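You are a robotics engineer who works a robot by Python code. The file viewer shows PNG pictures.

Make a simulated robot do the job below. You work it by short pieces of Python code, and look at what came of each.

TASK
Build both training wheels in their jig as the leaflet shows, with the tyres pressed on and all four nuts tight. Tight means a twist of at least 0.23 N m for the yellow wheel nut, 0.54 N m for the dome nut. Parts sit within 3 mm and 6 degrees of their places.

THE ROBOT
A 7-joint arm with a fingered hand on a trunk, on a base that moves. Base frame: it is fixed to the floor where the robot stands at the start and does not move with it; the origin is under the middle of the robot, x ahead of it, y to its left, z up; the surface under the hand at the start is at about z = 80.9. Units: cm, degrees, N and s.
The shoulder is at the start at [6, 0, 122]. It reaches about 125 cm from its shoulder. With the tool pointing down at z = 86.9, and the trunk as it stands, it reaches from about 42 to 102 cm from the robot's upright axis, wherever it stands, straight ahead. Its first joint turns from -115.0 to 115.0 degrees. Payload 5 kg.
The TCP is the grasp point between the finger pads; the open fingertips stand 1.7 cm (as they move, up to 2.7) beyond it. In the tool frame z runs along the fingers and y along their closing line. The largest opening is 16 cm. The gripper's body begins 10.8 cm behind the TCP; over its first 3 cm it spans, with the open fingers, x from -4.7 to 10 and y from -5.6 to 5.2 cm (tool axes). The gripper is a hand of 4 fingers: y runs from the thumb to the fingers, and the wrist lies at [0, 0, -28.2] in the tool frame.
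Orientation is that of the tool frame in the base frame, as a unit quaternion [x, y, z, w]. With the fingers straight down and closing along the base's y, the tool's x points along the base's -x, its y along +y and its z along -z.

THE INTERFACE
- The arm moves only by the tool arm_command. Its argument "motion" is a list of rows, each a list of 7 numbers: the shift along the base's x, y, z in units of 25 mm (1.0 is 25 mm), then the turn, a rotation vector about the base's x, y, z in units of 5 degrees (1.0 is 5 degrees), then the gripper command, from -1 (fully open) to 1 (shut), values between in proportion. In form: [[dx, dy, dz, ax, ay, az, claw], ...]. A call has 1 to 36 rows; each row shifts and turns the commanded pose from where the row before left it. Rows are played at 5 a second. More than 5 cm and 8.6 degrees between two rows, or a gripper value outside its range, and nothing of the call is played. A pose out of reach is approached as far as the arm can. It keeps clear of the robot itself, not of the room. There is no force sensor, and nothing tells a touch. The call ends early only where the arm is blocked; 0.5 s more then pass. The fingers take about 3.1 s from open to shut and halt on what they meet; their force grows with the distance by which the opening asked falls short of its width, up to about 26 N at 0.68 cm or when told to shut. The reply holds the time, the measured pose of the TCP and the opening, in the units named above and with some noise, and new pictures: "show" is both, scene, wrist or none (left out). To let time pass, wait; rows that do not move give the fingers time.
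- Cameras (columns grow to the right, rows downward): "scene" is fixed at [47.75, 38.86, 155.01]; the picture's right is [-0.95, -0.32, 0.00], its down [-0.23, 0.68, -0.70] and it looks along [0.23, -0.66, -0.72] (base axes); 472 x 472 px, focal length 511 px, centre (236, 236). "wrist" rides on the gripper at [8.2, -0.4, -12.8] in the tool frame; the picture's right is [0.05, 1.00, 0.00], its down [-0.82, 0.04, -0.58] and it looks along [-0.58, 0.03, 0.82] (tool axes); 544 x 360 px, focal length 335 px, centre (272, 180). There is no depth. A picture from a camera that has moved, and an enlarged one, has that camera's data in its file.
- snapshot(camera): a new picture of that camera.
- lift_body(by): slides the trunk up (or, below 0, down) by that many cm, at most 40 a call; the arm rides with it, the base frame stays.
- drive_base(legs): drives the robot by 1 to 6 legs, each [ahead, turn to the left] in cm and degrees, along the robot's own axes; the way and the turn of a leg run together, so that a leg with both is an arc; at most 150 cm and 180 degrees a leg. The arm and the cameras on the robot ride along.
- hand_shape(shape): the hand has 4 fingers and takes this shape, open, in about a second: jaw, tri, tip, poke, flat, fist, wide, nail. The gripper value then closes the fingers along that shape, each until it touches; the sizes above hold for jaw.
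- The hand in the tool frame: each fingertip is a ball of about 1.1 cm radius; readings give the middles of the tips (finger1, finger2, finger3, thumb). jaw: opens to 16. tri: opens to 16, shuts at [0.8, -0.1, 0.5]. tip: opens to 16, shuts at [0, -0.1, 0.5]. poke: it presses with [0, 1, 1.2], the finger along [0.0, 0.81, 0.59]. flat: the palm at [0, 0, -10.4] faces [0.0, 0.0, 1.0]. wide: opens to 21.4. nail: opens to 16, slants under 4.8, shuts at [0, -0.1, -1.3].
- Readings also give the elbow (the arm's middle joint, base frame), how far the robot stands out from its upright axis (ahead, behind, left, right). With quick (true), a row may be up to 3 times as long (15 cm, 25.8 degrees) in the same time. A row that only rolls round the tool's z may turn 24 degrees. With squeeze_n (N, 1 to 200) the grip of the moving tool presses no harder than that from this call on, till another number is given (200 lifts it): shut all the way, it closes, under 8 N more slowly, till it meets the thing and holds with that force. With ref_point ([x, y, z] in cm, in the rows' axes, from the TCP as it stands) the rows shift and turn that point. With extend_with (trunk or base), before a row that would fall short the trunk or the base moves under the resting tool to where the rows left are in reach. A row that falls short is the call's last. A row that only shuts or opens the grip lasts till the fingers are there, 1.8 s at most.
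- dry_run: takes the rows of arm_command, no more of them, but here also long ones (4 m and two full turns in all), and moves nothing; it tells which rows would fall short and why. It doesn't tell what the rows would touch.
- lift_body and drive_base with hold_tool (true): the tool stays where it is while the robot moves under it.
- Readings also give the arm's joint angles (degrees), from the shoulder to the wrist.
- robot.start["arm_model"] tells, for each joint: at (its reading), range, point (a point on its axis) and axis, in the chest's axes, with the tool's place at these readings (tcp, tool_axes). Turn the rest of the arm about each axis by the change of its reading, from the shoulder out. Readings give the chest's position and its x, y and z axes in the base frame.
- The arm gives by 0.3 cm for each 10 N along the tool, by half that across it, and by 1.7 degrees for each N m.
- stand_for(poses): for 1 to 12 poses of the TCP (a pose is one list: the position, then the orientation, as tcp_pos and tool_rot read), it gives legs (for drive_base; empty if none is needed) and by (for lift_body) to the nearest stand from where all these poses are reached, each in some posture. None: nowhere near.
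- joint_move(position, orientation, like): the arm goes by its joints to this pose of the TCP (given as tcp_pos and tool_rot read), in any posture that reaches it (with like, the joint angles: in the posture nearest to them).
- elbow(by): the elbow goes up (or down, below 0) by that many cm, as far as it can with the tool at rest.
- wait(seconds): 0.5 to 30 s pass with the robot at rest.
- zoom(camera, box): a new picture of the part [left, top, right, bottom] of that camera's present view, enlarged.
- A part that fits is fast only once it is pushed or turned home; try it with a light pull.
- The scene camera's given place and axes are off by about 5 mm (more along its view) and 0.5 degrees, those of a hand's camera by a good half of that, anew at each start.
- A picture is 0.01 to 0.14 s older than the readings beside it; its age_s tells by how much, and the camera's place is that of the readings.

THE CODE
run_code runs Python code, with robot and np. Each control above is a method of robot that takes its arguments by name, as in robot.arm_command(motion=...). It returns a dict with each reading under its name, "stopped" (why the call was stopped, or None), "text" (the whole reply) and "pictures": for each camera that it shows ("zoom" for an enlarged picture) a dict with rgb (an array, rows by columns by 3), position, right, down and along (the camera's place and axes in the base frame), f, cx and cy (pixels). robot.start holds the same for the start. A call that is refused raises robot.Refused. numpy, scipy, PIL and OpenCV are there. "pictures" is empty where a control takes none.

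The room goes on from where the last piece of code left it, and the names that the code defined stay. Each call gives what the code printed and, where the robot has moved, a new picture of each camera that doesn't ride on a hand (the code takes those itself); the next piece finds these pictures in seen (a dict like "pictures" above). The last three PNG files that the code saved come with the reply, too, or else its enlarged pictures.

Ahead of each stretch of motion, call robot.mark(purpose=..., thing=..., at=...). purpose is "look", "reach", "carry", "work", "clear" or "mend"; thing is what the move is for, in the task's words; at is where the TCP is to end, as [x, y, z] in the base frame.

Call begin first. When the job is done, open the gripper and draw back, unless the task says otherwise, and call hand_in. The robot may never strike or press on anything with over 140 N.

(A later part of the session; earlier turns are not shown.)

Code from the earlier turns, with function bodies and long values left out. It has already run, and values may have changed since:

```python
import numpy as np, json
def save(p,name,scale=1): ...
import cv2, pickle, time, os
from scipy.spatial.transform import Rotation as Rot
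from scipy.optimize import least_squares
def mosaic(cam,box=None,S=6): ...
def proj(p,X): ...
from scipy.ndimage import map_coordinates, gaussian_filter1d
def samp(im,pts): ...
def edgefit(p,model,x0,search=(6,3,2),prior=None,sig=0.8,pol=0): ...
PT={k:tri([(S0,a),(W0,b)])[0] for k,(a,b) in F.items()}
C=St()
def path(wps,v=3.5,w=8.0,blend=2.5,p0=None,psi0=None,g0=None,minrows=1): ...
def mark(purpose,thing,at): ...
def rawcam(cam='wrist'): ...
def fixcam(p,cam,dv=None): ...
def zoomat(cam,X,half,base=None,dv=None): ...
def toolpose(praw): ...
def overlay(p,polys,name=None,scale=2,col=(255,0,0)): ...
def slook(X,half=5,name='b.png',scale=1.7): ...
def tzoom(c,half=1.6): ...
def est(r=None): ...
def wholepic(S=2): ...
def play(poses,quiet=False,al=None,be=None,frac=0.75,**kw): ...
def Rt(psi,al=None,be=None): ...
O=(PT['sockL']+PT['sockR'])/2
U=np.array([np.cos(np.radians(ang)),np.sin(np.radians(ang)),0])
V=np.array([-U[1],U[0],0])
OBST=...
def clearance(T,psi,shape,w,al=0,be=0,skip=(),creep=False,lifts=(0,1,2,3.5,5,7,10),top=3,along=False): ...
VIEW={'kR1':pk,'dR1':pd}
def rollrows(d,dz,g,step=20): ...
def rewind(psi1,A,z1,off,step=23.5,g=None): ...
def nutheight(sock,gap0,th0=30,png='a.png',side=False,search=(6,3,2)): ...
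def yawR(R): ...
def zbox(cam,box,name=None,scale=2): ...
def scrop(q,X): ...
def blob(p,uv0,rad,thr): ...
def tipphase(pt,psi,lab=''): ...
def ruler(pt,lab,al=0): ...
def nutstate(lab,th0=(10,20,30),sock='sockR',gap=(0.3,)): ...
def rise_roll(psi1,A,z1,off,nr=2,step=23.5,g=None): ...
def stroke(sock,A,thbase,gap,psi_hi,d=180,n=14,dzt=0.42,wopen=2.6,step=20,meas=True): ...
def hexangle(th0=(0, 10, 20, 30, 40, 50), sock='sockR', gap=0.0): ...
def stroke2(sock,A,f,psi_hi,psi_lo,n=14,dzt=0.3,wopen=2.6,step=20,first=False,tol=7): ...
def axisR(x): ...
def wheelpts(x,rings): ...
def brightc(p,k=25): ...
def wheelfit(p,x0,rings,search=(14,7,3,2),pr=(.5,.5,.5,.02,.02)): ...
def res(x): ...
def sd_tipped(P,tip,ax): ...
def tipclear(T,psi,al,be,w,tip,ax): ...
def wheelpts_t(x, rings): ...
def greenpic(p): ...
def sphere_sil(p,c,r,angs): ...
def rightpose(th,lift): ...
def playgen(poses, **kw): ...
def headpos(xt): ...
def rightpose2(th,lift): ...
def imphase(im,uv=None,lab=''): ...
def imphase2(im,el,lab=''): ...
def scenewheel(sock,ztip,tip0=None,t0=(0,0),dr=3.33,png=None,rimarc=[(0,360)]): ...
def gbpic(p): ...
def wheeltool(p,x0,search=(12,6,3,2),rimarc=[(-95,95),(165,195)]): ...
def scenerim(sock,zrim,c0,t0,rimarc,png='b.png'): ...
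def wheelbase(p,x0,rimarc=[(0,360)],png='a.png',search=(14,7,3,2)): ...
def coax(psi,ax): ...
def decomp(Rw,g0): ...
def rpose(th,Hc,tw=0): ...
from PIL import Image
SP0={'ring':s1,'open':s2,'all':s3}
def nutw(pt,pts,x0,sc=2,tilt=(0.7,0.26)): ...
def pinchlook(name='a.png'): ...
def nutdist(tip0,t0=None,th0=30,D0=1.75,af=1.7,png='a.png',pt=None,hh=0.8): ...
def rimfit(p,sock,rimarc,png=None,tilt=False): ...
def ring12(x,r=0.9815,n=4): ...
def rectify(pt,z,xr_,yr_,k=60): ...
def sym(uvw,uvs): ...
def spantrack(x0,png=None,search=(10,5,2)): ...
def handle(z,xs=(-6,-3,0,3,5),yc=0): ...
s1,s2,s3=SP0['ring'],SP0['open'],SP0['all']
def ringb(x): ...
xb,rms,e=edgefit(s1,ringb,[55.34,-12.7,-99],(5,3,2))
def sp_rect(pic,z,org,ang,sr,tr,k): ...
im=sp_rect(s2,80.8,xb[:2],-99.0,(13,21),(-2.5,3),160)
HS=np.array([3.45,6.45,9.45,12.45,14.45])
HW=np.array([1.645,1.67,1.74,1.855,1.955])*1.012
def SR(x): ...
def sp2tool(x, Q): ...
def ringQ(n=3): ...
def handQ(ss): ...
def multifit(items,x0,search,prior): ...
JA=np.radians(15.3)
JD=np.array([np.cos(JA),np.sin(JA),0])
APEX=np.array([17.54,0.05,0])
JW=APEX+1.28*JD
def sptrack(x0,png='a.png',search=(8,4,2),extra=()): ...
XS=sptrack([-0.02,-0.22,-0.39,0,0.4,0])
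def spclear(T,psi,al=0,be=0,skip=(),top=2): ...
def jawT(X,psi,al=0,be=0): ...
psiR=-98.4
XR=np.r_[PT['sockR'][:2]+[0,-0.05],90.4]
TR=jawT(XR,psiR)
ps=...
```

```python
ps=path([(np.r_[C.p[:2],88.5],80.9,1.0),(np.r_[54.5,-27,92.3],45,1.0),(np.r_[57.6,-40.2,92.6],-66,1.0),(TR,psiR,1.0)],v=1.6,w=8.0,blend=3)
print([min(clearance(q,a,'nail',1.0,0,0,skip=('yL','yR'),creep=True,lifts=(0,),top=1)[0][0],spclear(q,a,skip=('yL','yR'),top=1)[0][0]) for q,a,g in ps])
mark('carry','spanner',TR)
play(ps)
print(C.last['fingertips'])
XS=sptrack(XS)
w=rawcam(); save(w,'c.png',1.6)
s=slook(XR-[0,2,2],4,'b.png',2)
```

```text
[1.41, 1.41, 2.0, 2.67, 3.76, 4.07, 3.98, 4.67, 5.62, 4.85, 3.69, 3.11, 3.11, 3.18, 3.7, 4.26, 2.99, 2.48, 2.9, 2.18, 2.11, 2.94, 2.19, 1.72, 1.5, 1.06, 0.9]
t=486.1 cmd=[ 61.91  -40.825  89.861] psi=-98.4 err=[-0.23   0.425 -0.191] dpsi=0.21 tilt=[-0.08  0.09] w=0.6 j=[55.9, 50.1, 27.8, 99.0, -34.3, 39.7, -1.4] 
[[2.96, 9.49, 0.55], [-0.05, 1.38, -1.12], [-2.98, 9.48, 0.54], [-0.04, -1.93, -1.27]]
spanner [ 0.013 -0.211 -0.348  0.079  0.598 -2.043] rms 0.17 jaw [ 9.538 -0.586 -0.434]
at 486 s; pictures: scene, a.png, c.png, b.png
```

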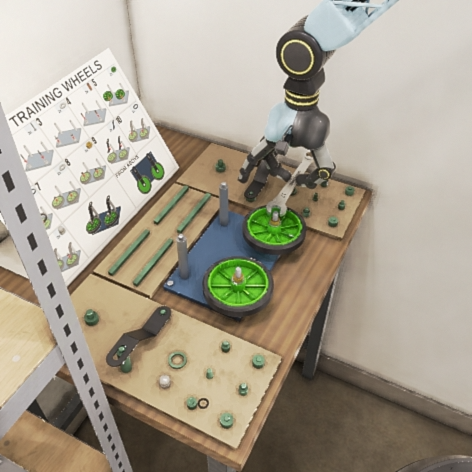

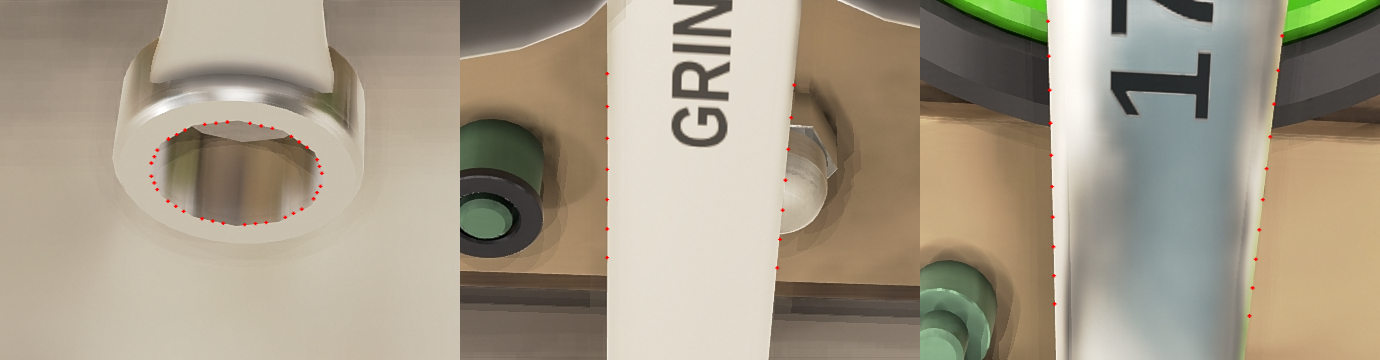

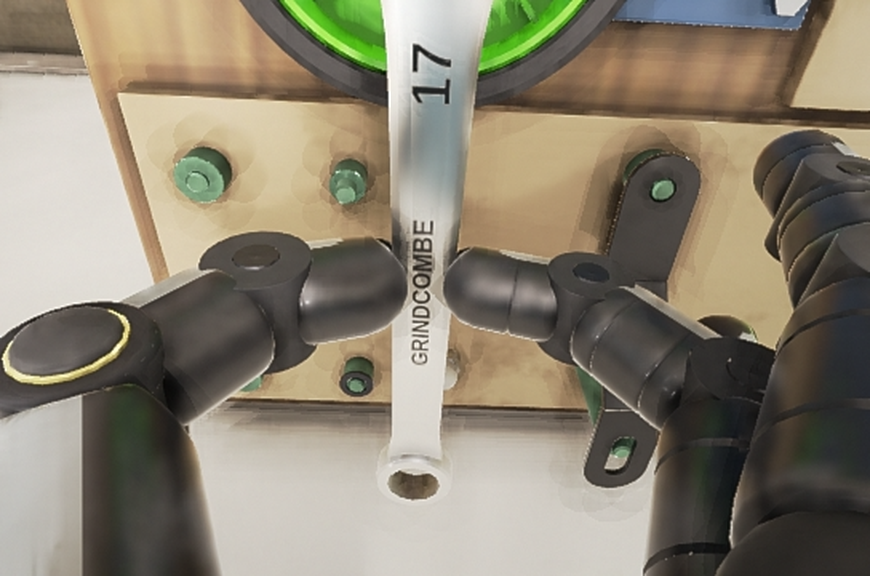

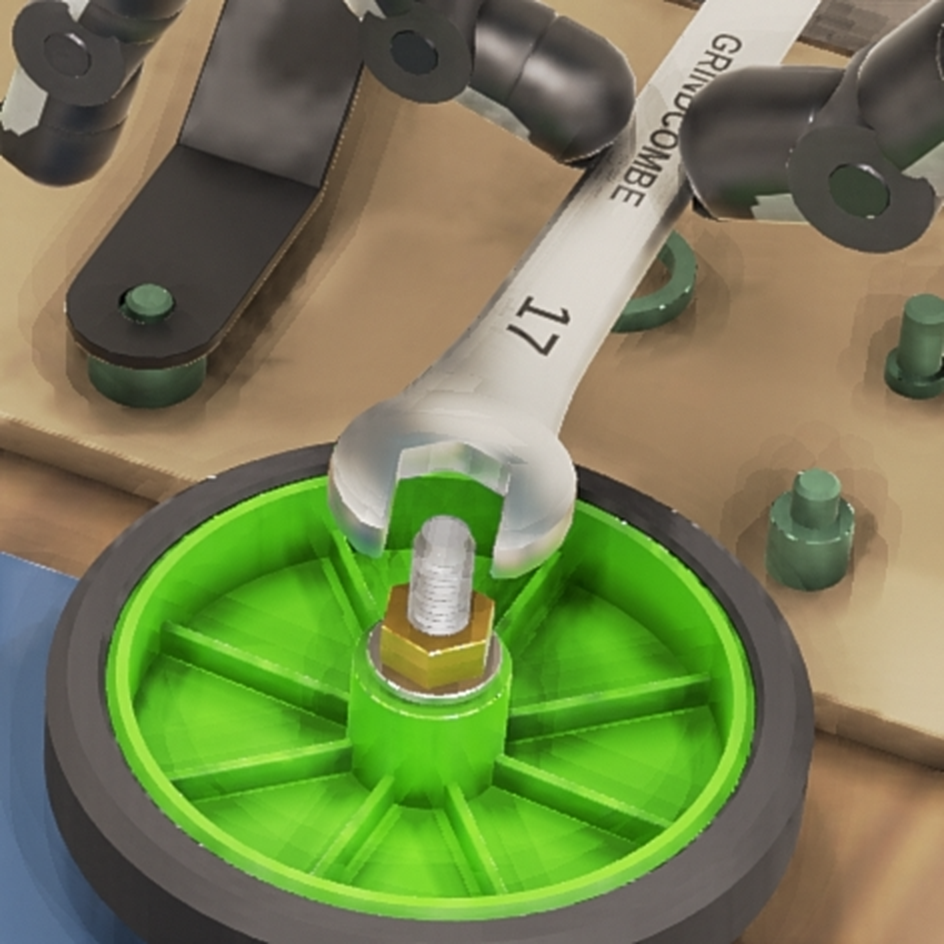

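```python
def seg(a,b,n,lo=.12,hi=.88):
    ts=np.linspace(lo,hi,n)[:,None]; a=np.array(a,float); b=np.array(b,float); return a+(b-a)*ts,a+(b-a)*(ts+.01)
def cat(L): return np.vstack([l[0] for l in L]),np.vstack([l[1] for l in L])
def Rz3(a): return Rot.from_rotvec([0,0,np.radians(a)]).as_matrix()
def jawmodel(x,z,parts='io',gap=1.73):
    # x: working point xy, jaw axis angle (base); jaw frame: a along the opening, b to the left; origin at the working point; z = top face
    L=[]; h=gap/2
    if 'i' in parts: L+=[seg([-.88,h,0],[.9,h,0],9),seg([-.88,-h,0],[.9,-h,0],9)]
    if 'v' in parts: L+=[seg([-.88,h,0],[-1.28,0,0],4),seg([-.88,-h,0],[-1.28,0,0],4)]
    if 'o' in parts:
        for sg in (-1,1):
            an=np.radians(sg*np.linspace(62,112,9)); c=lambda a:np.c_[-.5+1.95*np.cos(a),1.95*np.sin(a),0*a]; L.append((c(an),c(an+.01)))
    A,B=cat(L); Rm=Rz3(x[2]); o=np.array([x[0],x[1],z]); return A@Rm.T+o,B@Rm.T+o
def nutscene(x,ztop,h=0.8,view=102.,af=1.7,sides=True):
    # x: xy, flats normal; visible: front bottom and top edges, silhouette verticals
    L=[]; r=af/3**.5; cs=[x[2]+30+60*k for k in range(6)]; P_=lambda a,z:[x[0]+r*np.cos(np.radians(a)),x[1]+r*np.sin(np.radians(a)),z]
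    for a in cs:
        d=abs((a+30-view+180)%360-180)
        if d<70: L+=[seg(P_(a,ztop),P_(a+60,ztop),6),seg(P_(a,ztop-h),P_(a+60,ztop-h),6)]
        elif d<112 and sides: L+=[seg(P_(a,ztop),P_(a+60,ztop),5)]
    return cat(L)
def scenejaw(sock,zj,j0,n0,znut=87.2,png='b.png',fitnut=True,parts='io',jsearch=(10,5,3,2),nsearch=(8,4,2)):
    s=zoomat('scene',np.r_[PT[sock][:2],(zj+znut)/2],2); d=s['position'][:2]-PT[sock][:2]; view=np.degrees(np.arctan2(d[1],d[0]))
    j0=np.array(j0,float); n0=np.array(n0,float)
    xj,r1=multifit([(s,lambda x:jawmodel(x,zj,parts))],j0,jsearch,lambda x:(x-j0)*[.5,.5,.02])
    if fitnut:
        th=n0[2]
        mk=lambda x:nutscene(x,znut,view=view+x[2]-th)
        xn,r2=multifit([(s,mk)],n0,nsearch,lambda x:(x-n0)*[.5,.5,.02])
    else: xn,r2=n0,0; mk=lambda x:nutscene(x,znut,view=view)
    dd=Rz3(xj[2])[:2,:2].T@(xn[:2]-xj[:2]); da=(xn[2]-xj[2]-90+30)%60-30
    print('jaw',xj.round(3),round(r1,2),'nut',xn.round(3),round(r2,2),'| nut in jaw frame (along, left)',dd.round(3),'angle',round(da,1))
    if png:
        im=overlay(s,[jawmodel(xj,zj,'iov')[0],mk(xn)[0]],None,4); c=(proj(s,np.r_[xn[:2],(zj+znut)/2])[0]*4).astype(int); Image.fromarray(im[max(0,c[1]-450):c[1]+450,max(0,c[0]-450):c[0]+450]).save(png)
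    return xj,xn
tpe=est(); Jw=tpe+Rt(C.psi)@sp2tool(XS,JW+[0,0,.375])[0]; print(Jw)
xj,xn=scenejaw('sockR',Jw[2],np.r_[Jw[:2]+[0.15,-0.2],96.9],np.r_[PT['sockR'][:2],6.9])
```

```text
reading [-0.23   0.425 -0.191] cam [-0.229  0.403 -0.119] fk [-0.16   0.439 -0.112]
[ 62.504 -30.884  90.529]
jaw [ 62.491 -30.526  99.62 ] 0.35 nut [ 62.641 -31.242   6.882] 0.89 | nut in jaw frame (along, left) [-0.731 -0.028] angle -2.7
at 486 s; pictures: b.png
```

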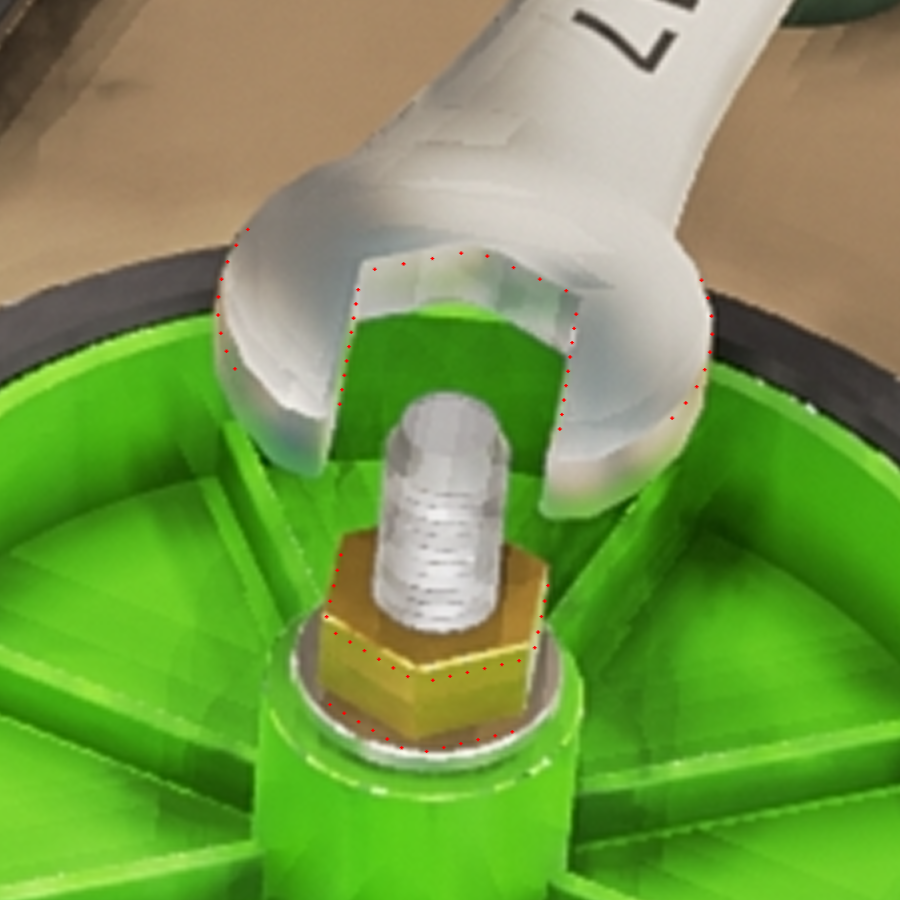

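```python
pw=tzoom(sp2tool(XS,[14.4,0,.22])[0],1.0); ps_=zoomat('scene',tpe+Rt(C.psi)@sp2tool(XS,[15,0,.22])[0],2)
Q17=np.array([[13.86,-.38,.22],[14.40,-.38,.22],[14.50,.42,.22],[15.06,.42,.22],[14.72,-.38,.22]])
a=overlay(pw,[sp2tool(XS,Q17)],None,2)
base=rawcam(); tp,R=toolpose(base)
b=overlay(ps_,[tp+sp2tool(XS,Q17)@R.T],None,4); c=(proj(ps_,tp+R@sp2tool(XS,[15,0,.22])[0])[0]*4).astype(int); print(c-400)
Image.fromarray(a).save('a.png'); Image.fromarray(b[c[1]-400:c[1]+400,c[0]-400:c[0]+400]).save('b.png')
```

```text
[562 551]
at 486 s; pictures: a.png, b.png
```

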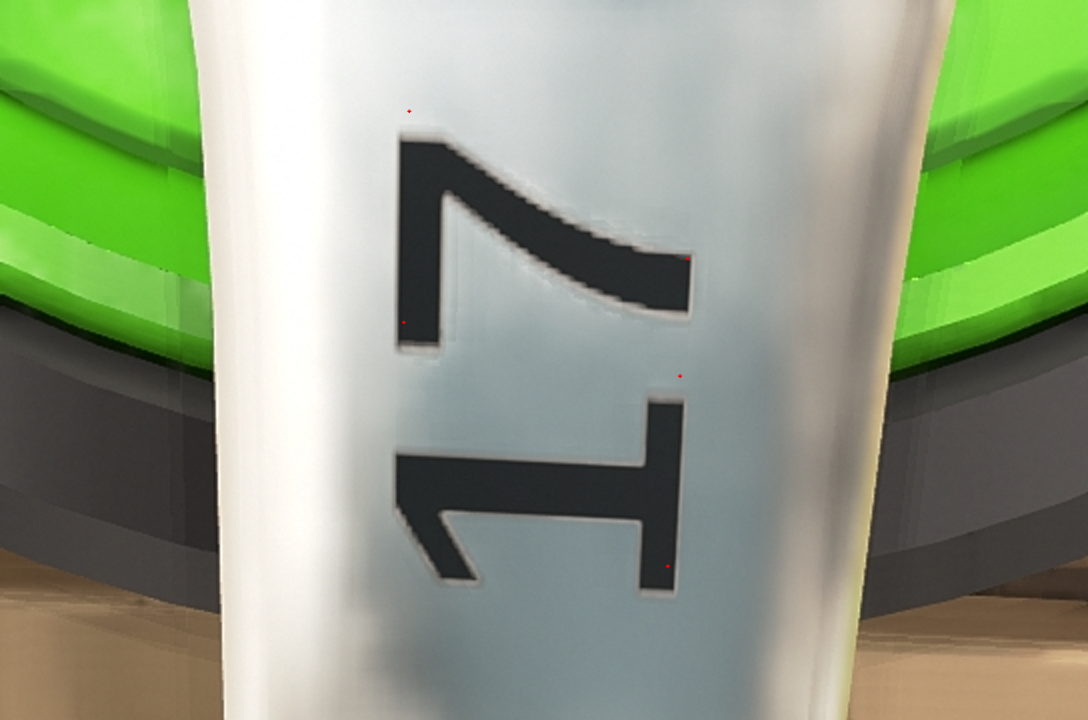

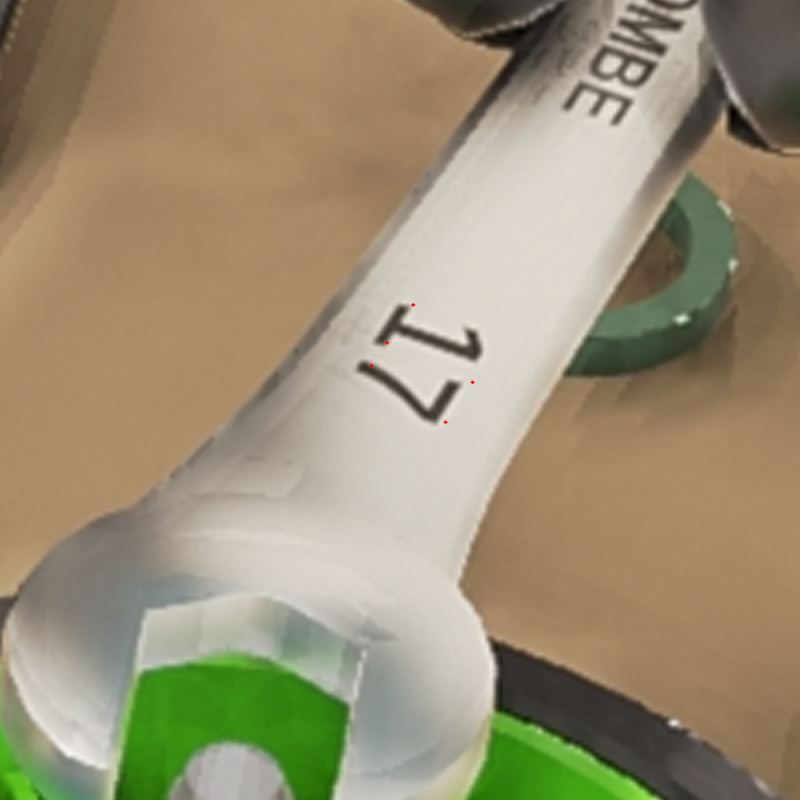

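```python
def sprect(pic,tp,R,x,h,sr=(13,21),tr=(-2.5,3),k=160):
    S_,T_=np.meshgrid(sr[0]+(np.arange(int((sr[1]-sr[0])*k))+.5)/k,tr[1]-(np.arange(int((tr[1]-tr[0])*k))+.5)/k)
    uv=proj(pic,tp+sp2tool(x,np.c_[S_.ravel(),T_.ravel(),np.full(S_.size,h)])@R.T).reshape(S_.shape+(2,))
    im=cv2.remap(pic['rgb'],(uv[...,0]-.5).astype(np.float32),(uv[...,1]-.5).astype(np.float32),cv2.INTER_CUBIC); cv2.line(im,(0,int(tr[1]*k)),(im.shape[1],int(tr[1]*k)),(255,0,0),1); return im
Image.fromarray(sprect(ps_,tp,R,XS,0.3)).save('a.png')
```

```text
at 486 s; pictures: a.png
```

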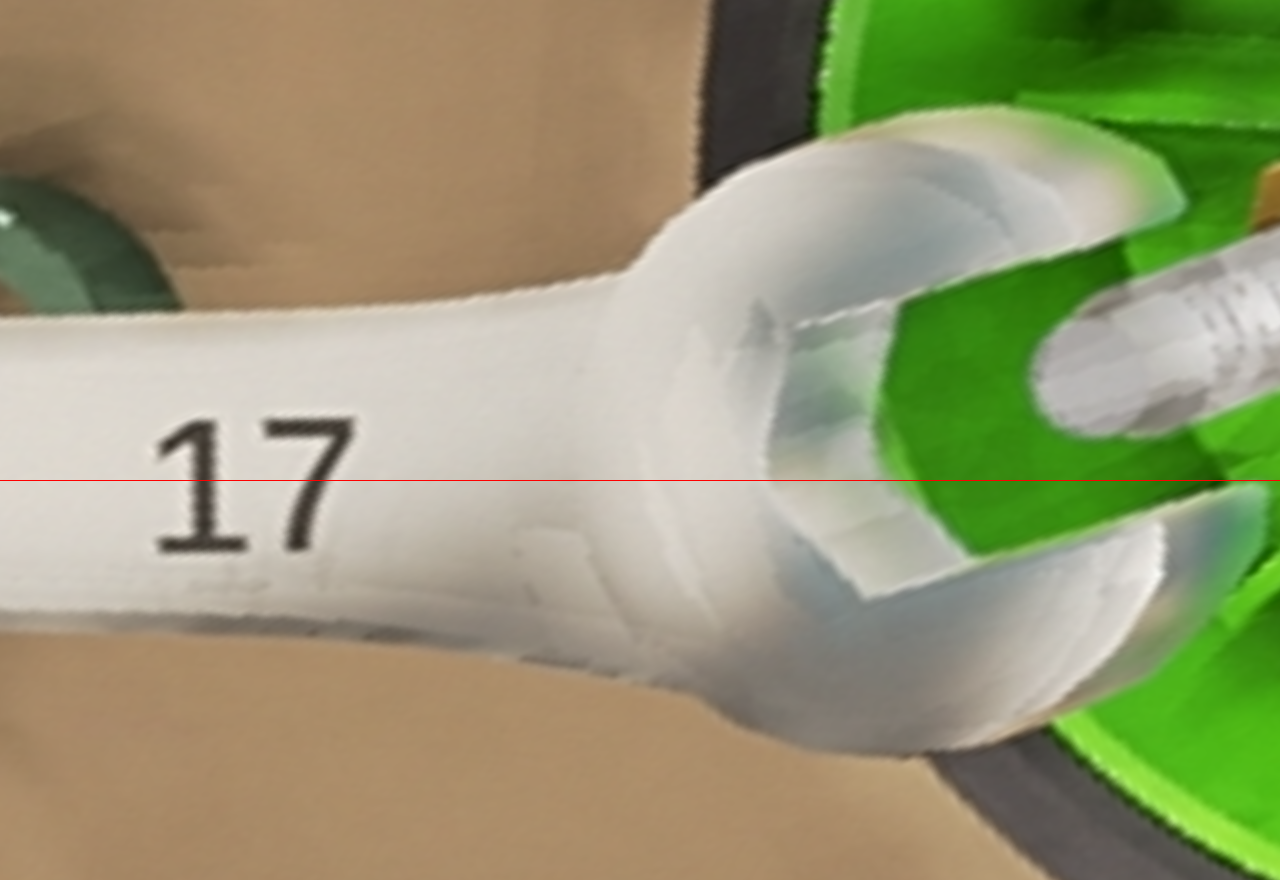

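```python
APEX=np.array([17.6,0.05,0]); JW=APEX+1.28*JD
def jmove(al_,lf,dz,dpsi=0,rows=2,**kw):
    a=np.radians(C.psi+180+15.3); d=al_*np.array([np.cos(a),np.sin(a),0])+lf*np.array([-np.sin(a),np.cos(a),0])+[0,0,dz]
    off=sp2tool(XS,JW)[0]; X0=C.p+Rt(C.psi)@off; ps=[]
    for k in range(1,rows+1):
        t=k/rows; th=min(1,t*1.6) if rows>2 else t; psi=C.psi+dpsi*th; ps.append((X0+np.r_[d[:2]*th,d[2]*t]-Rt(psi)@off,psi,1.0))
    return play(ps,**kw)
mark('reach','right yellow nut',C.p+[0,-0.7,-3.1])
jmove(-0.68,-0.066,-2.25,rows=4)
XS=sptrack(XS,png=None)
base=rawcam(); tp,R=toolpose(base); Jw=tp+R@sp2tool(XS,JW+[0,0,.33])[0]; print(Jw, C.last['fingertips'])
xj,xn=scenejaw('sockR',Jw[2]-0.1,np.r_[Jw[:2]+[0,0.1],97],np.r_[62.66,-31.38,6.9],nsearch=(4,2))
```

```text
t=487.3 cmd=[ 62.057 -41.492  87.611] psi=-98.4 err=[-0.187  0.262 -0.351] dpsi=0.29 tilt=[-0.15  0.17] w=0.6 j=[55.4, 52.3, 26.6, 97.8, -34.9, 38.5, -1.6] 
spanner [ 0.004 -0.211 -0.35   0.079  0.621 -2.134] rms 0.17 jaw [ 9.588 -0.585 -0.44 ]
[ 62.555 -31.461  88.25 ] [[2.96, 9.49, 0.55], [-0.05, 1.38, -1.12], [-2.98, 9.48, 0.54], [-0.04, -1.93, -1.27]]
jaw [ 62.745 -31.423  97.637] 0.3 nut [ 62.714 -31.43    6.45 ] 0.26 | nut in jaw frame (along, left) [-0.003  0.032] angle -1.2
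at 487 s; pictures: scene, b.png
```

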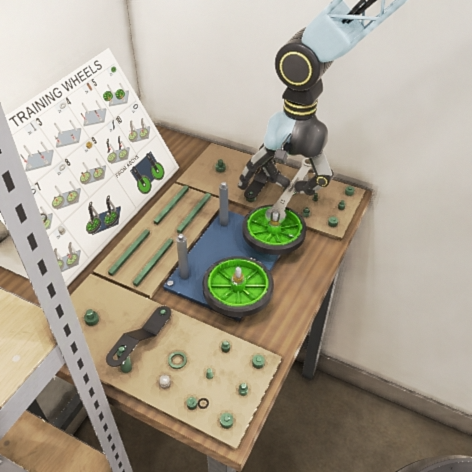

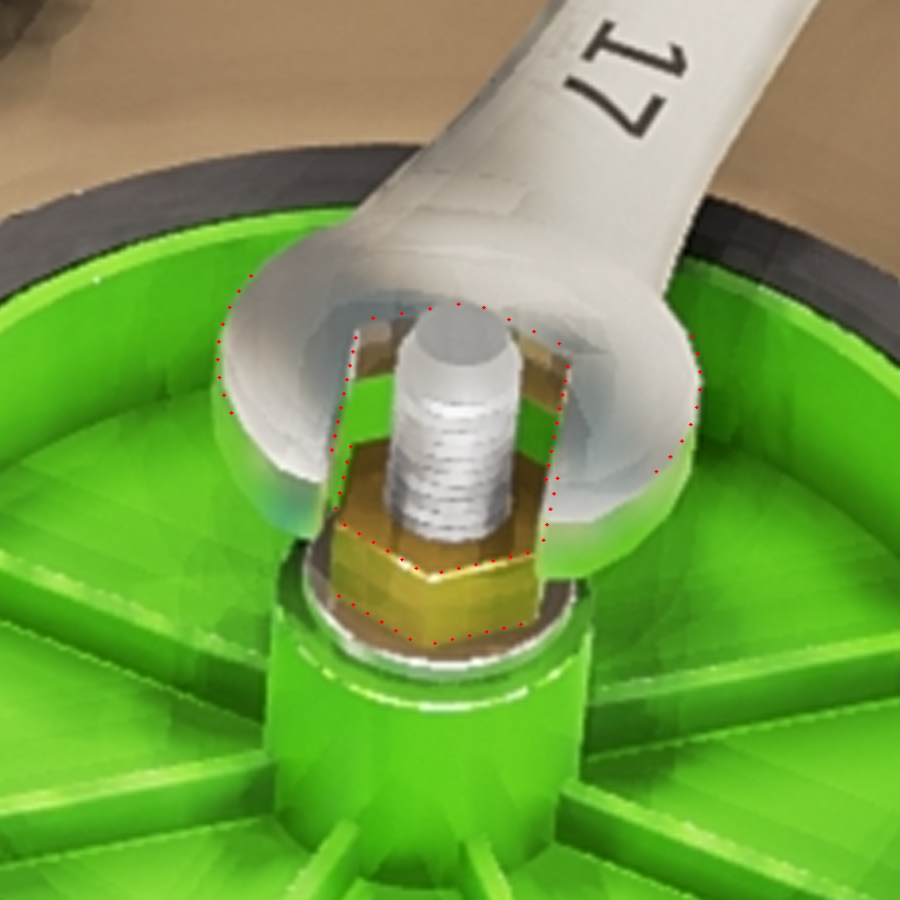

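```python
jmove(0,0.045,-0.65,dpsi=-0.7,rows=3)
XS0=XS.copy(); XS=sptrack(XS,png=None)
base=rawcam(); tp,R=toolpose(base); Jw=tp+R@sp2tool(XS,JW+[0,0,.33])[0]; print(Jw, C.last['fingertips'])
xj,xn=scenejaw('sockR',Jw[2]-0.1,xj,xn,nsearch=(4,2))
```

```text
t=488.4 cmd=[ 61.895 -41.487  86.961] psi=-99.1 err=[-0.295  0.347 -0.181] dpsi=0.02 tilt=[0.03 0.32] w=0.6 j=[55.1, 52.6, 26.0, 97.9, -34.8, 37.9, -0.7] 
spanner [-0.001 -0.207 -0.348 -0.005  1.444 -2.016] rms 0.18 jaw [ 9.581 -0.595 -0.576]
[ 62.516 -31.463  87.795] [[3.01, 9.64, 0.42], [-0.05, 1.38, -1.12], [-3.03, 9.6, 0.31], [-0.04, -1.93, -1.27]]
jaw [ 62.662 -31.419  98.388] 0.59 nut [ 62.714 -31.441   7.434] 0.19 | nut in jaw frame (along, left) [-0.029 -0.048] angle -1.0
at 488 s; pictures: scene, b.png
```

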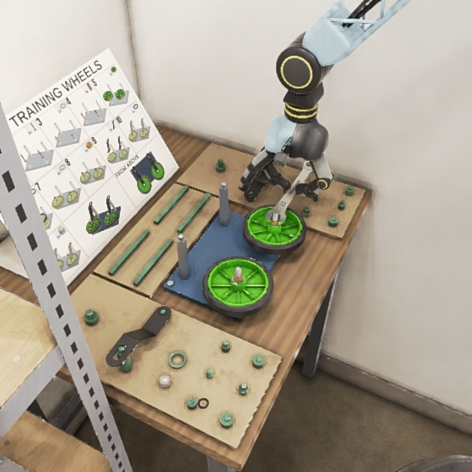

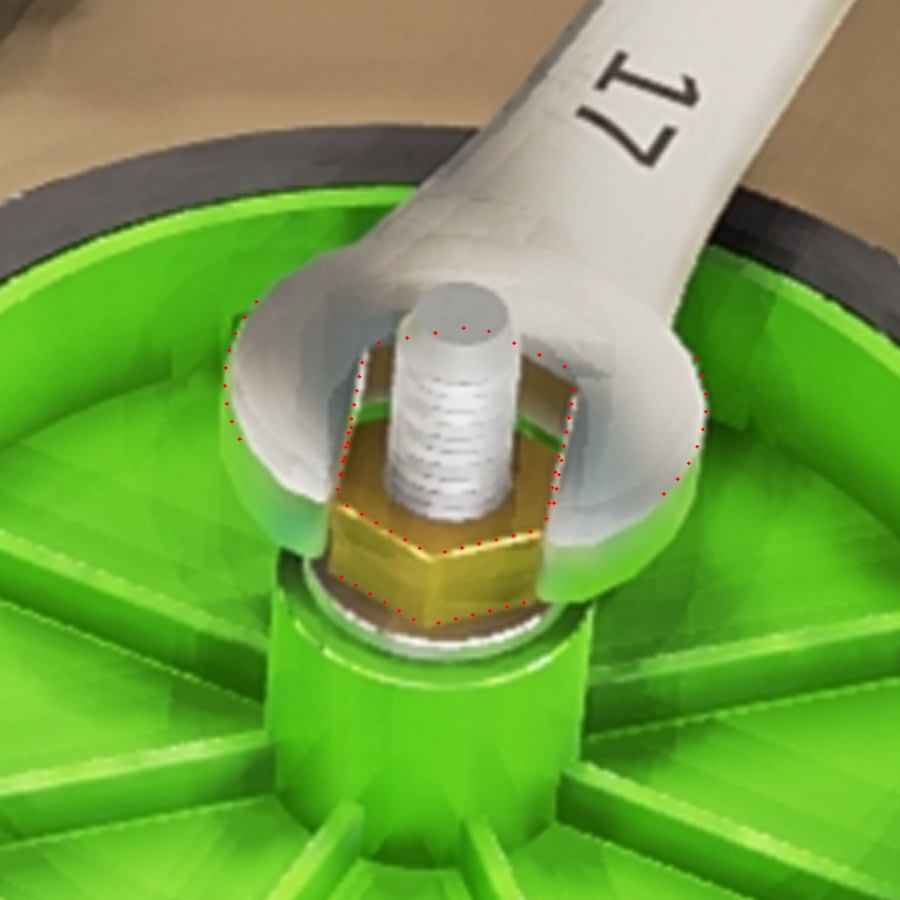

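```python
jmove(-0.05,-0.04,-0.35,rows=2)
XS=sptrack(XS,png=None)
base=rawcam(); tp,R=toolpose(base); Jw=tp+R@sp2tool(XS,JW+[0,0,.33])[0]; print(Jw, C.last['fingertips'])
xj,xn=scenejaw('sockR',Jw[2]-0.1,xj,xn,nsearch=(4,2))
```

```text
t=489.2 cmd=[ 61.94  -41.533  86.611] psi=-99.1 err=[-0.31   0.263 -0.141] dpsi=0.02 tilt=[0.03 0.32] w=0.6 j=[55.1, 52.9, 25.9, 97.8, -34.8, 37.8, -0.8] 
spanner [-0.004 -0.206 -0.35  -0.103  2.278 -1.945] rms 0.2 jaw [ 9.573 -0.61  -0.718]
[ 62.531 -31.631  87.578] [[3.03, 9.52, 0.38], [-0.05, 1.38, -1.12], [-2.97, 9.53, 0.35], [-0.04, -1.93, -1.27]]
jaw [ 62.694 -31.574  97.687] 0.61 nut [ 62.705 -31.444   7.228] 0.21 | nut in jaw frame (along, left) [ 0.127 -0.028] angle -0.5
at 489 s; pictures: scene, b.png
```

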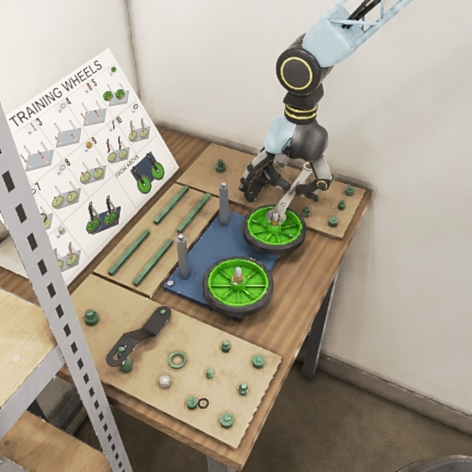

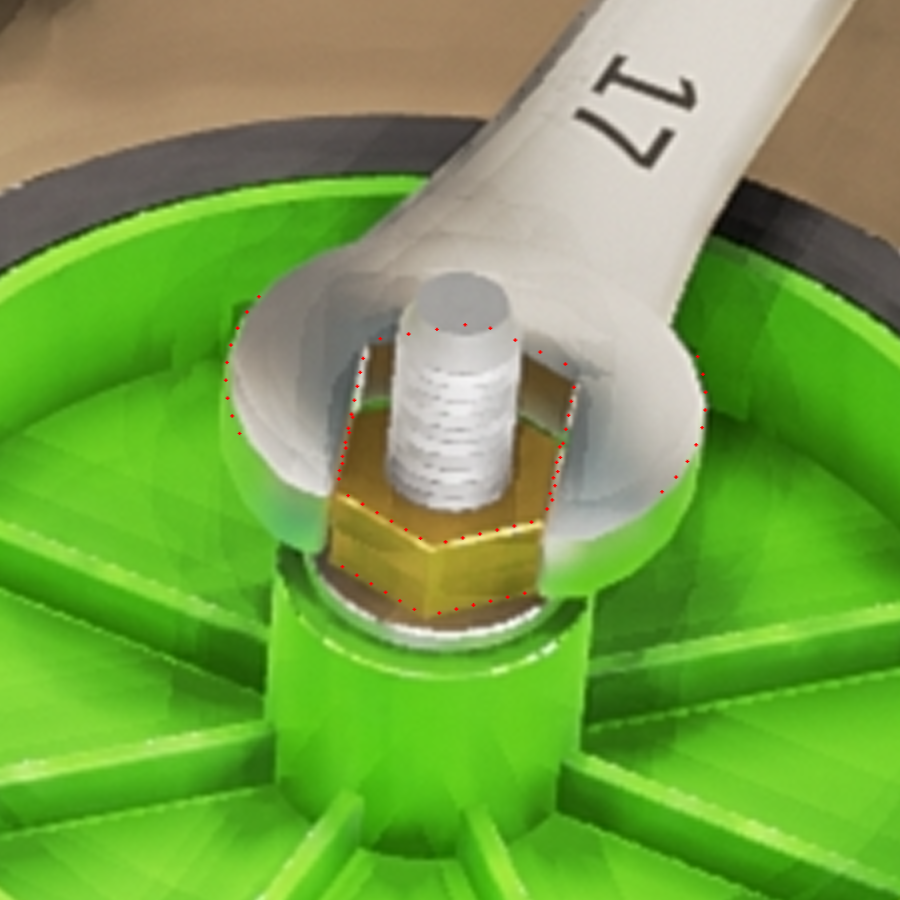

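```python
def jlook(sock='sockR',znut=87.2,**kw):
    global XS,xj,xn,Jw
    XS=sptrack(XS,png=None)
    base=rawcam(); tp,R=toolpose(base); Jw=tp+R@sp2tool(XS,JW+[0,0,.33])[0]; print('Jw',Jw, C.last['fingertips'])
    xj,xn=scenejaw(sock,Jw[2]-0.1,xj,xn,znut=znut,nsearch=(4,2),**kw)
jmove(0.1,-0.02,-0.5,rows=2)
jlook()
```

```text
t=490.1 cmd=[ 61.95  -41.431  86.111] psi=-99.1 err=[-0.36   0.411 -0.041] dpsi=0.02 tilt=[0.01 0.16] w=0.23 j=[54.8, 53.2, 25.5, 97.9, -35.0, 37.2, -0.5] 
spanner [-0.051 -0.191 -0.583  0.046  3.76  -1.119] rms 0.66 jaw [ 9.514 -0.571 -1.204]
Jw [ 62.498 -31.539  87.572] [[3.03, 9.52, 0.38], [-0.03, 0.61, -1.49], [-2.97, 9.53, 0.35], [-0.03, -1.28, -1.6]]
jaw [ 62.453 -31.303 101.331] 0.51 nut [ 62.711 -31.527  -4.796] 0.31 | nut in jaw frame (along, left) [-0.271 -0.209] angle -16.1
at 490 s; pictures: scene, b.png
```

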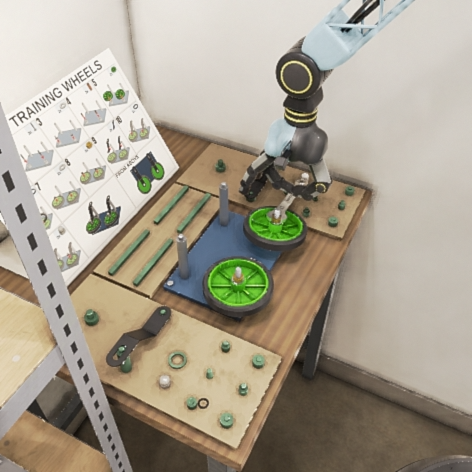

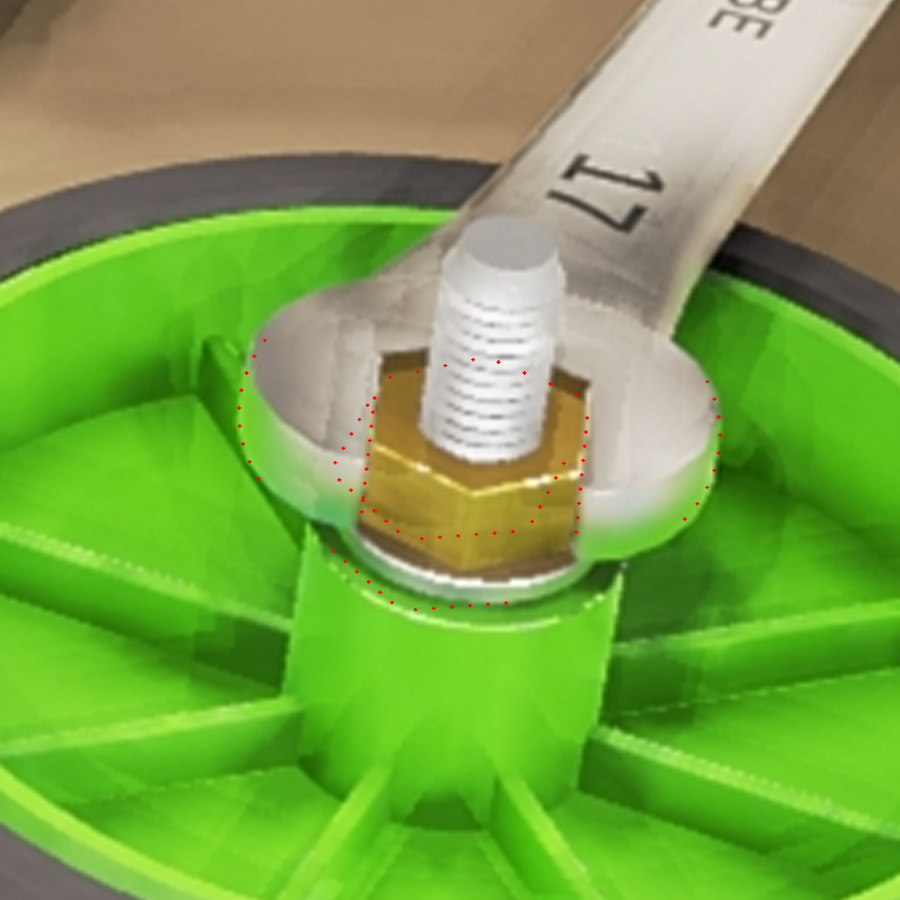

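```python
s=slook(PT['sockR']+[-1,-8,3],13,'b.png',2)
p=wholepic(2); save(p,'a.png',1)
r=robot.snapshot(camera='wrist'); print({k:v for k,v in r.items() if k not in('pictures','text')})
```

```text
{'stopped': None, 'taken': ''}
at 490 s; pictures: b.png, a.png
```

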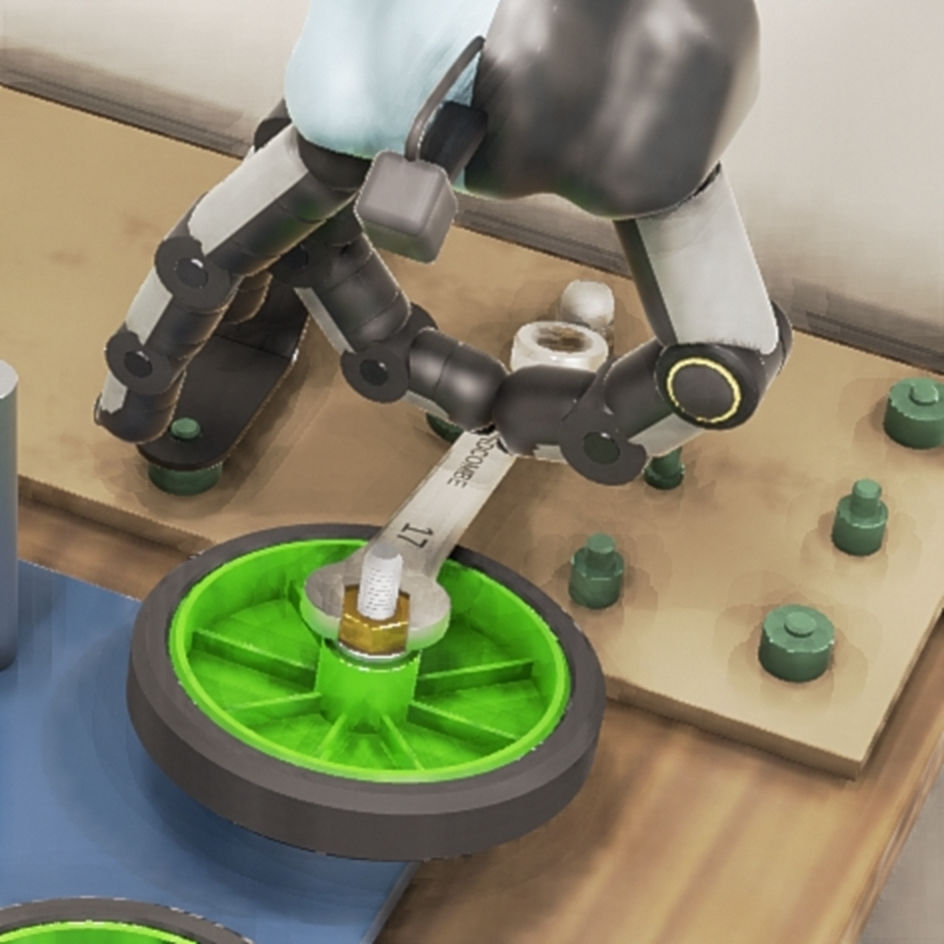

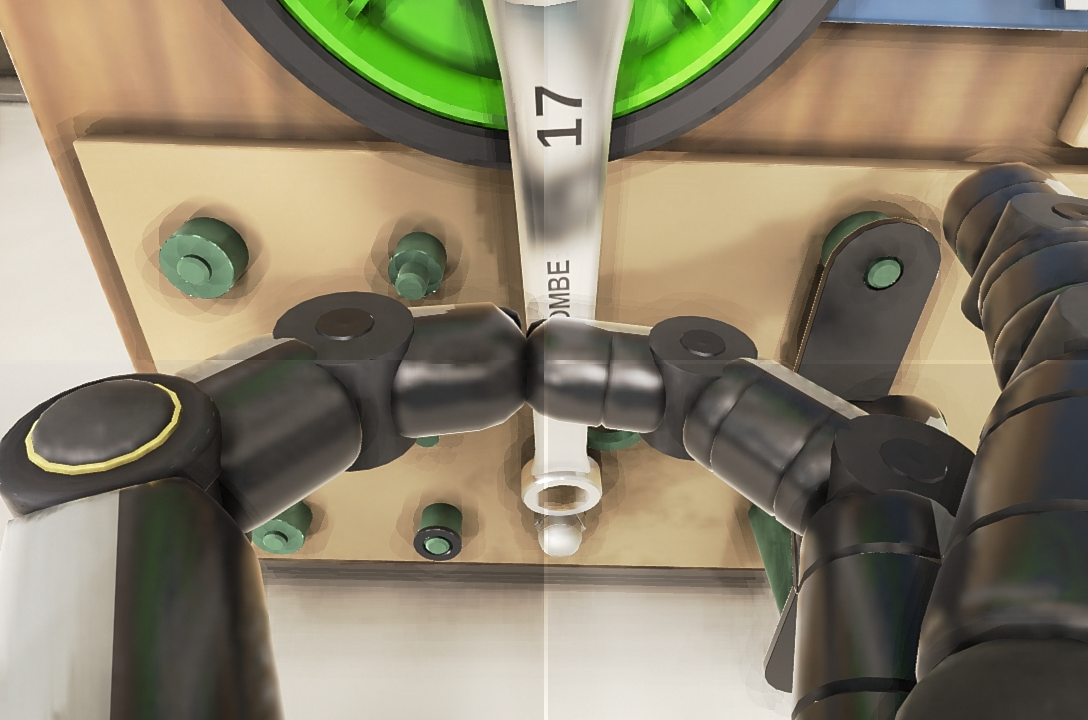

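```python
sw=zoomat('scene',PT['sockR']+[0,-0.5,3],7)
x,ax=wheelbase(sw,np.r_[62.3,-32.7,88.8,12,-2],png='b.png',search=(16,8,3,2))
base=rawcam(); tp,R=toolpose(base); print(tp,C.p)
def sptrack2(x0,png='a.png',search=(8,4,2),parts=(0,1,2)):
    x0=np.array(x0,float); items=[]
    for i,(c,hf,Q) in enumerate((((0,0,.55),2.0,ringQ()),((3.8,0,0),1.7,handQ(np.linspace(3.45,4.6,5))),((13.0,0,0),2.0,handQ(np.linspace(11.4,14.45,10))))):
        if i in parts: items.append((tzoom(sp2tool(x0,c)[0],hf),(lambda x,Q=Q:(sp2tool(x,Q[0]),sp2tool(x,Q[1])))))
    x,rms=multifit(items,x0,search,lambda x:(x-x0)*[1,1,1,.1,.1,.3])
    print('spanner',x.round(3),'rms',round(rms,2),'jaw',sp2tool(x,JW)[0].round(3))
    if png: Image.fromarray(np.vstack([np.hstack([overlay(p_,[m(x)[0]],None,1)[:,40:500] for p_,m in items])])).save(png)
    return x
# initial pose from marked points in the wrist picture
obs=[((0,0,.55),(562,496)),((0,.98,.55),(539,495)),((0,-.98,.55),(585,497)),((13.79,-.38,.33),(581,146)),((14.99,.42,.33),(535,88)),((10.85,.27,.33),(547,260)),((10.85,-.25,.33),(569,261))]
o=least_squares(lambda x:np.r_[np.concatenate([proj(p,sp2tool(x,q))[0]-uv for q,uv in obs]),x[5]*.3],[0,0.5,2,0,15,0]); print(o.x.round(2),o.fun.round(1))
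XD=sptrack2(o.x)
for s_ in (0,5,9.25,13,18.8): print(s_,(tp+R@sp2tool(XD,[s_,0,0])[0]).round(2))
```

```text
tip [ 62.459 -32.009  89.259] axis [-0.026 -0.144  0.989] tilt 8.4 dir -100.0 head rel. floor [ -2.315 -15.615   0.311] rms 0.26
[ 61.551 -41.004  86.051] [ 61.95  -41.431  86.111]
[-0.31  0.54  1.81 -4.37 15.33 -2.92] [-0.4 -0.  -5.2  0.3  4.6 -0.3 -2.4  0.6  0.3  0.1  1.1 -0.   1.9 -0.8 -0.9]
spanner [-0.205  0.525  1.496 -4.225 15.862  1.641] rms 0.04 jaw [ 8.958 -0.54  -1.135]
0 [ 61.26 -50.16  82.04]
5 [ 61.68 -45.37  83.4 ]
9.25 [ 62.03 -41.29  84.55]
13 [ 62.35 -37.7   85.57]
18.8 [ 62.83 -32.14  87.15]
at 490 s; pictures: b.png, a.png
```

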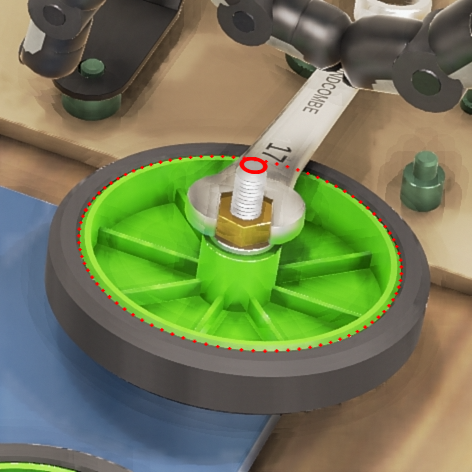

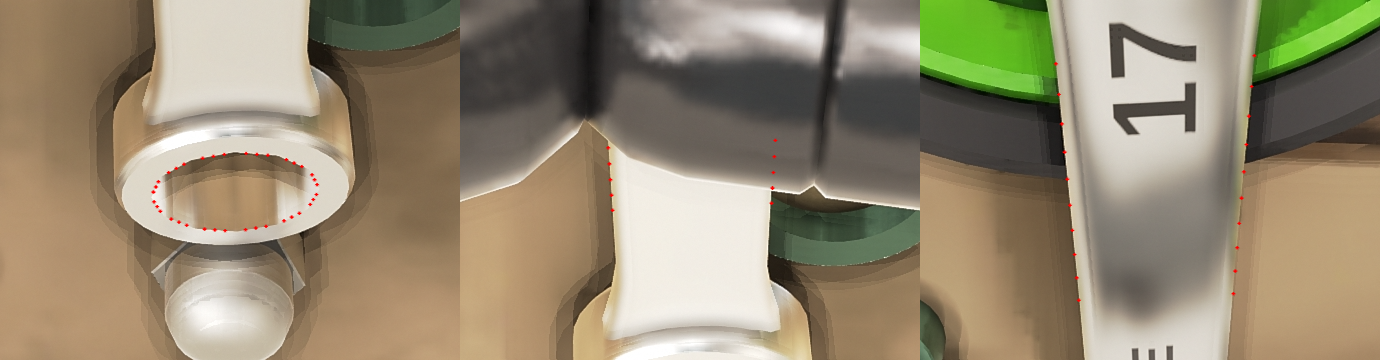

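```python
SPW=lambda Q: tp+sp2tool(XD,Q)@R.T
RD=R@SR(XD); dS=RD[:,0]; print('dir',np.degrees(np.arctan2(dS[1],dS[0])),np.degrees(np.arcsin(dS[2])),'roll',np.degrees(np.arcsin(RD[2,1])))
phi=np.degrees(np.arctan2(dS[1],dS[0]))-180
print({k:np.round(v,2) for k,v in PT.items()})
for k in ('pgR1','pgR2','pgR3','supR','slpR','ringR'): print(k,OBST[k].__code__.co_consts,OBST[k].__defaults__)
for rev in (0,1):
    psi=phi+180*rev
    for s_ in (7.0,7.5):
        for b in (16,12,8):
            be=b if not rev else -b
            T=SPW([s_,0,0])[0]-Rt(psi,0,be)@np.array([0,-0.1,0.5])
            print(rev,s_,be,T.round(1),clearance(T,psi,'jaw',3.2,0,be,skip=('yL','yR'),along=True,lifts=(0,2,4),top=4))
```

```text
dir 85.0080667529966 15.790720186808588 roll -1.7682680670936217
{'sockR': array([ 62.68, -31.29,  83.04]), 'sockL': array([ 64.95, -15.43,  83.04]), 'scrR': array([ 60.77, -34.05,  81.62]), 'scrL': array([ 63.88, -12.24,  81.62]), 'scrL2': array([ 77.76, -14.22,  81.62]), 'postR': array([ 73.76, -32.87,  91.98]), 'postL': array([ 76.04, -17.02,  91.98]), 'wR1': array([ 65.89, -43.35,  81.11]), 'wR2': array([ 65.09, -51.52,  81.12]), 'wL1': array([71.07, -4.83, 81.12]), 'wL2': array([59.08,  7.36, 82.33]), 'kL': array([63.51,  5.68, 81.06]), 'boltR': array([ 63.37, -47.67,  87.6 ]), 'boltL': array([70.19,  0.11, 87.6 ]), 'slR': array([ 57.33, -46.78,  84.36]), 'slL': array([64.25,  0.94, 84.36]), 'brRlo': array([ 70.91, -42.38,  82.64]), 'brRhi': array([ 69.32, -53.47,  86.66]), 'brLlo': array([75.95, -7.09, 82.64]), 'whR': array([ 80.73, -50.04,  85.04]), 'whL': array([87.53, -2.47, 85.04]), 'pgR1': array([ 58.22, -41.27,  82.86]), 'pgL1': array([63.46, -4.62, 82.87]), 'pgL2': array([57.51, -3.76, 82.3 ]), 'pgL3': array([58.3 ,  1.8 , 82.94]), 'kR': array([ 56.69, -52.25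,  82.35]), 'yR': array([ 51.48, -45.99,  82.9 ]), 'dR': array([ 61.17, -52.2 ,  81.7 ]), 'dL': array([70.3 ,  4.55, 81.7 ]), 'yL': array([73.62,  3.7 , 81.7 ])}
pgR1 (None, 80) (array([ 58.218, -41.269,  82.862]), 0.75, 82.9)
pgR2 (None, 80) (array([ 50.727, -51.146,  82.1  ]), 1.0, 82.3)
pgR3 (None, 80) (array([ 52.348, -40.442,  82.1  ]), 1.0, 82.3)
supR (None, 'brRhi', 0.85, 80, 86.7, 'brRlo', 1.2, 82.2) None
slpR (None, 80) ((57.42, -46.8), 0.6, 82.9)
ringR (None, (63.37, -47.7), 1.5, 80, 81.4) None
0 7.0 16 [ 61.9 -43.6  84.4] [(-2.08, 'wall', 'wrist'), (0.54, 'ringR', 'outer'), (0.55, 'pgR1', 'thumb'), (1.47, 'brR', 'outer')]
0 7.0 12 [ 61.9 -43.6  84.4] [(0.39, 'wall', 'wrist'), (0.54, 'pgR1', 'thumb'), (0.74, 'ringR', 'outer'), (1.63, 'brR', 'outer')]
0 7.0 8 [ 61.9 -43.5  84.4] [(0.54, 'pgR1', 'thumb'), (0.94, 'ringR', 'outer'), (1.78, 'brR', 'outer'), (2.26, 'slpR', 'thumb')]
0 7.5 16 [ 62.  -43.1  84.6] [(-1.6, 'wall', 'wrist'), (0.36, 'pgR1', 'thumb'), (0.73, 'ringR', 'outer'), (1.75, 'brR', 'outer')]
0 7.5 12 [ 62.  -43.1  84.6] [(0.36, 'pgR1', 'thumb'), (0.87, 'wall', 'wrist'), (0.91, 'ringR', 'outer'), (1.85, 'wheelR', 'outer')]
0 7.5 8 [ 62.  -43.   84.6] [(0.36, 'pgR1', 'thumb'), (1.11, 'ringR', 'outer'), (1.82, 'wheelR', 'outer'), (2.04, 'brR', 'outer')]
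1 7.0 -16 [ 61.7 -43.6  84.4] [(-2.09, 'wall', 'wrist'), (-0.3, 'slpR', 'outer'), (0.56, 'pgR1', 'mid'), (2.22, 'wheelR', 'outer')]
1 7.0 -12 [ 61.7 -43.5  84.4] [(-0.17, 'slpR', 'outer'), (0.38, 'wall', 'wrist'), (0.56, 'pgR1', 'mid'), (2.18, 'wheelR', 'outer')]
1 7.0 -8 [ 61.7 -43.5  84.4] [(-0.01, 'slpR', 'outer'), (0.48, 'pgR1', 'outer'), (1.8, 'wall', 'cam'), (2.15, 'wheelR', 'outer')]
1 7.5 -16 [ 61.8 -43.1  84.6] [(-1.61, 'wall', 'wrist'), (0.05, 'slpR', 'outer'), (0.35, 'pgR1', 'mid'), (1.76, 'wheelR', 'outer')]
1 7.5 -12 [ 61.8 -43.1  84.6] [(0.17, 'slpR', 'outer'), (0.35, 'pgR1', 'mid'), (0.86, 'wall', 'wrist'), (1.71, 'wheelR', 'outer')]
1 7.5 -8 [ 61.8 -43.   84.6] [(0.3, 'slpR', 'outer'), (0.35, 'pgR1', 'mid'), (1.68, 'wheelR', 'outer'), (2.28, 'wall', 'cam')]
at 490 s; pictures: none, as the robot has not moved
```

```python
print(C.last['elbow'] if 'elbow' in C.last else [k for k in C.last])
print(O,U,V)
m=mosaic('scene',[60,130,260,340],6); m=fixcam(m,'scene',None)
VIEW['rails']=m
Image.fromarray(m['rgb']).save('a.png')
```

```text
[31.73, -33.5, 148.93]
[ 63.813 -23.365   0.   ] [ 0.99  -0.141  0.   ] [0.141 0.99  0.   ]
at 490 s; pictures: a.png
```

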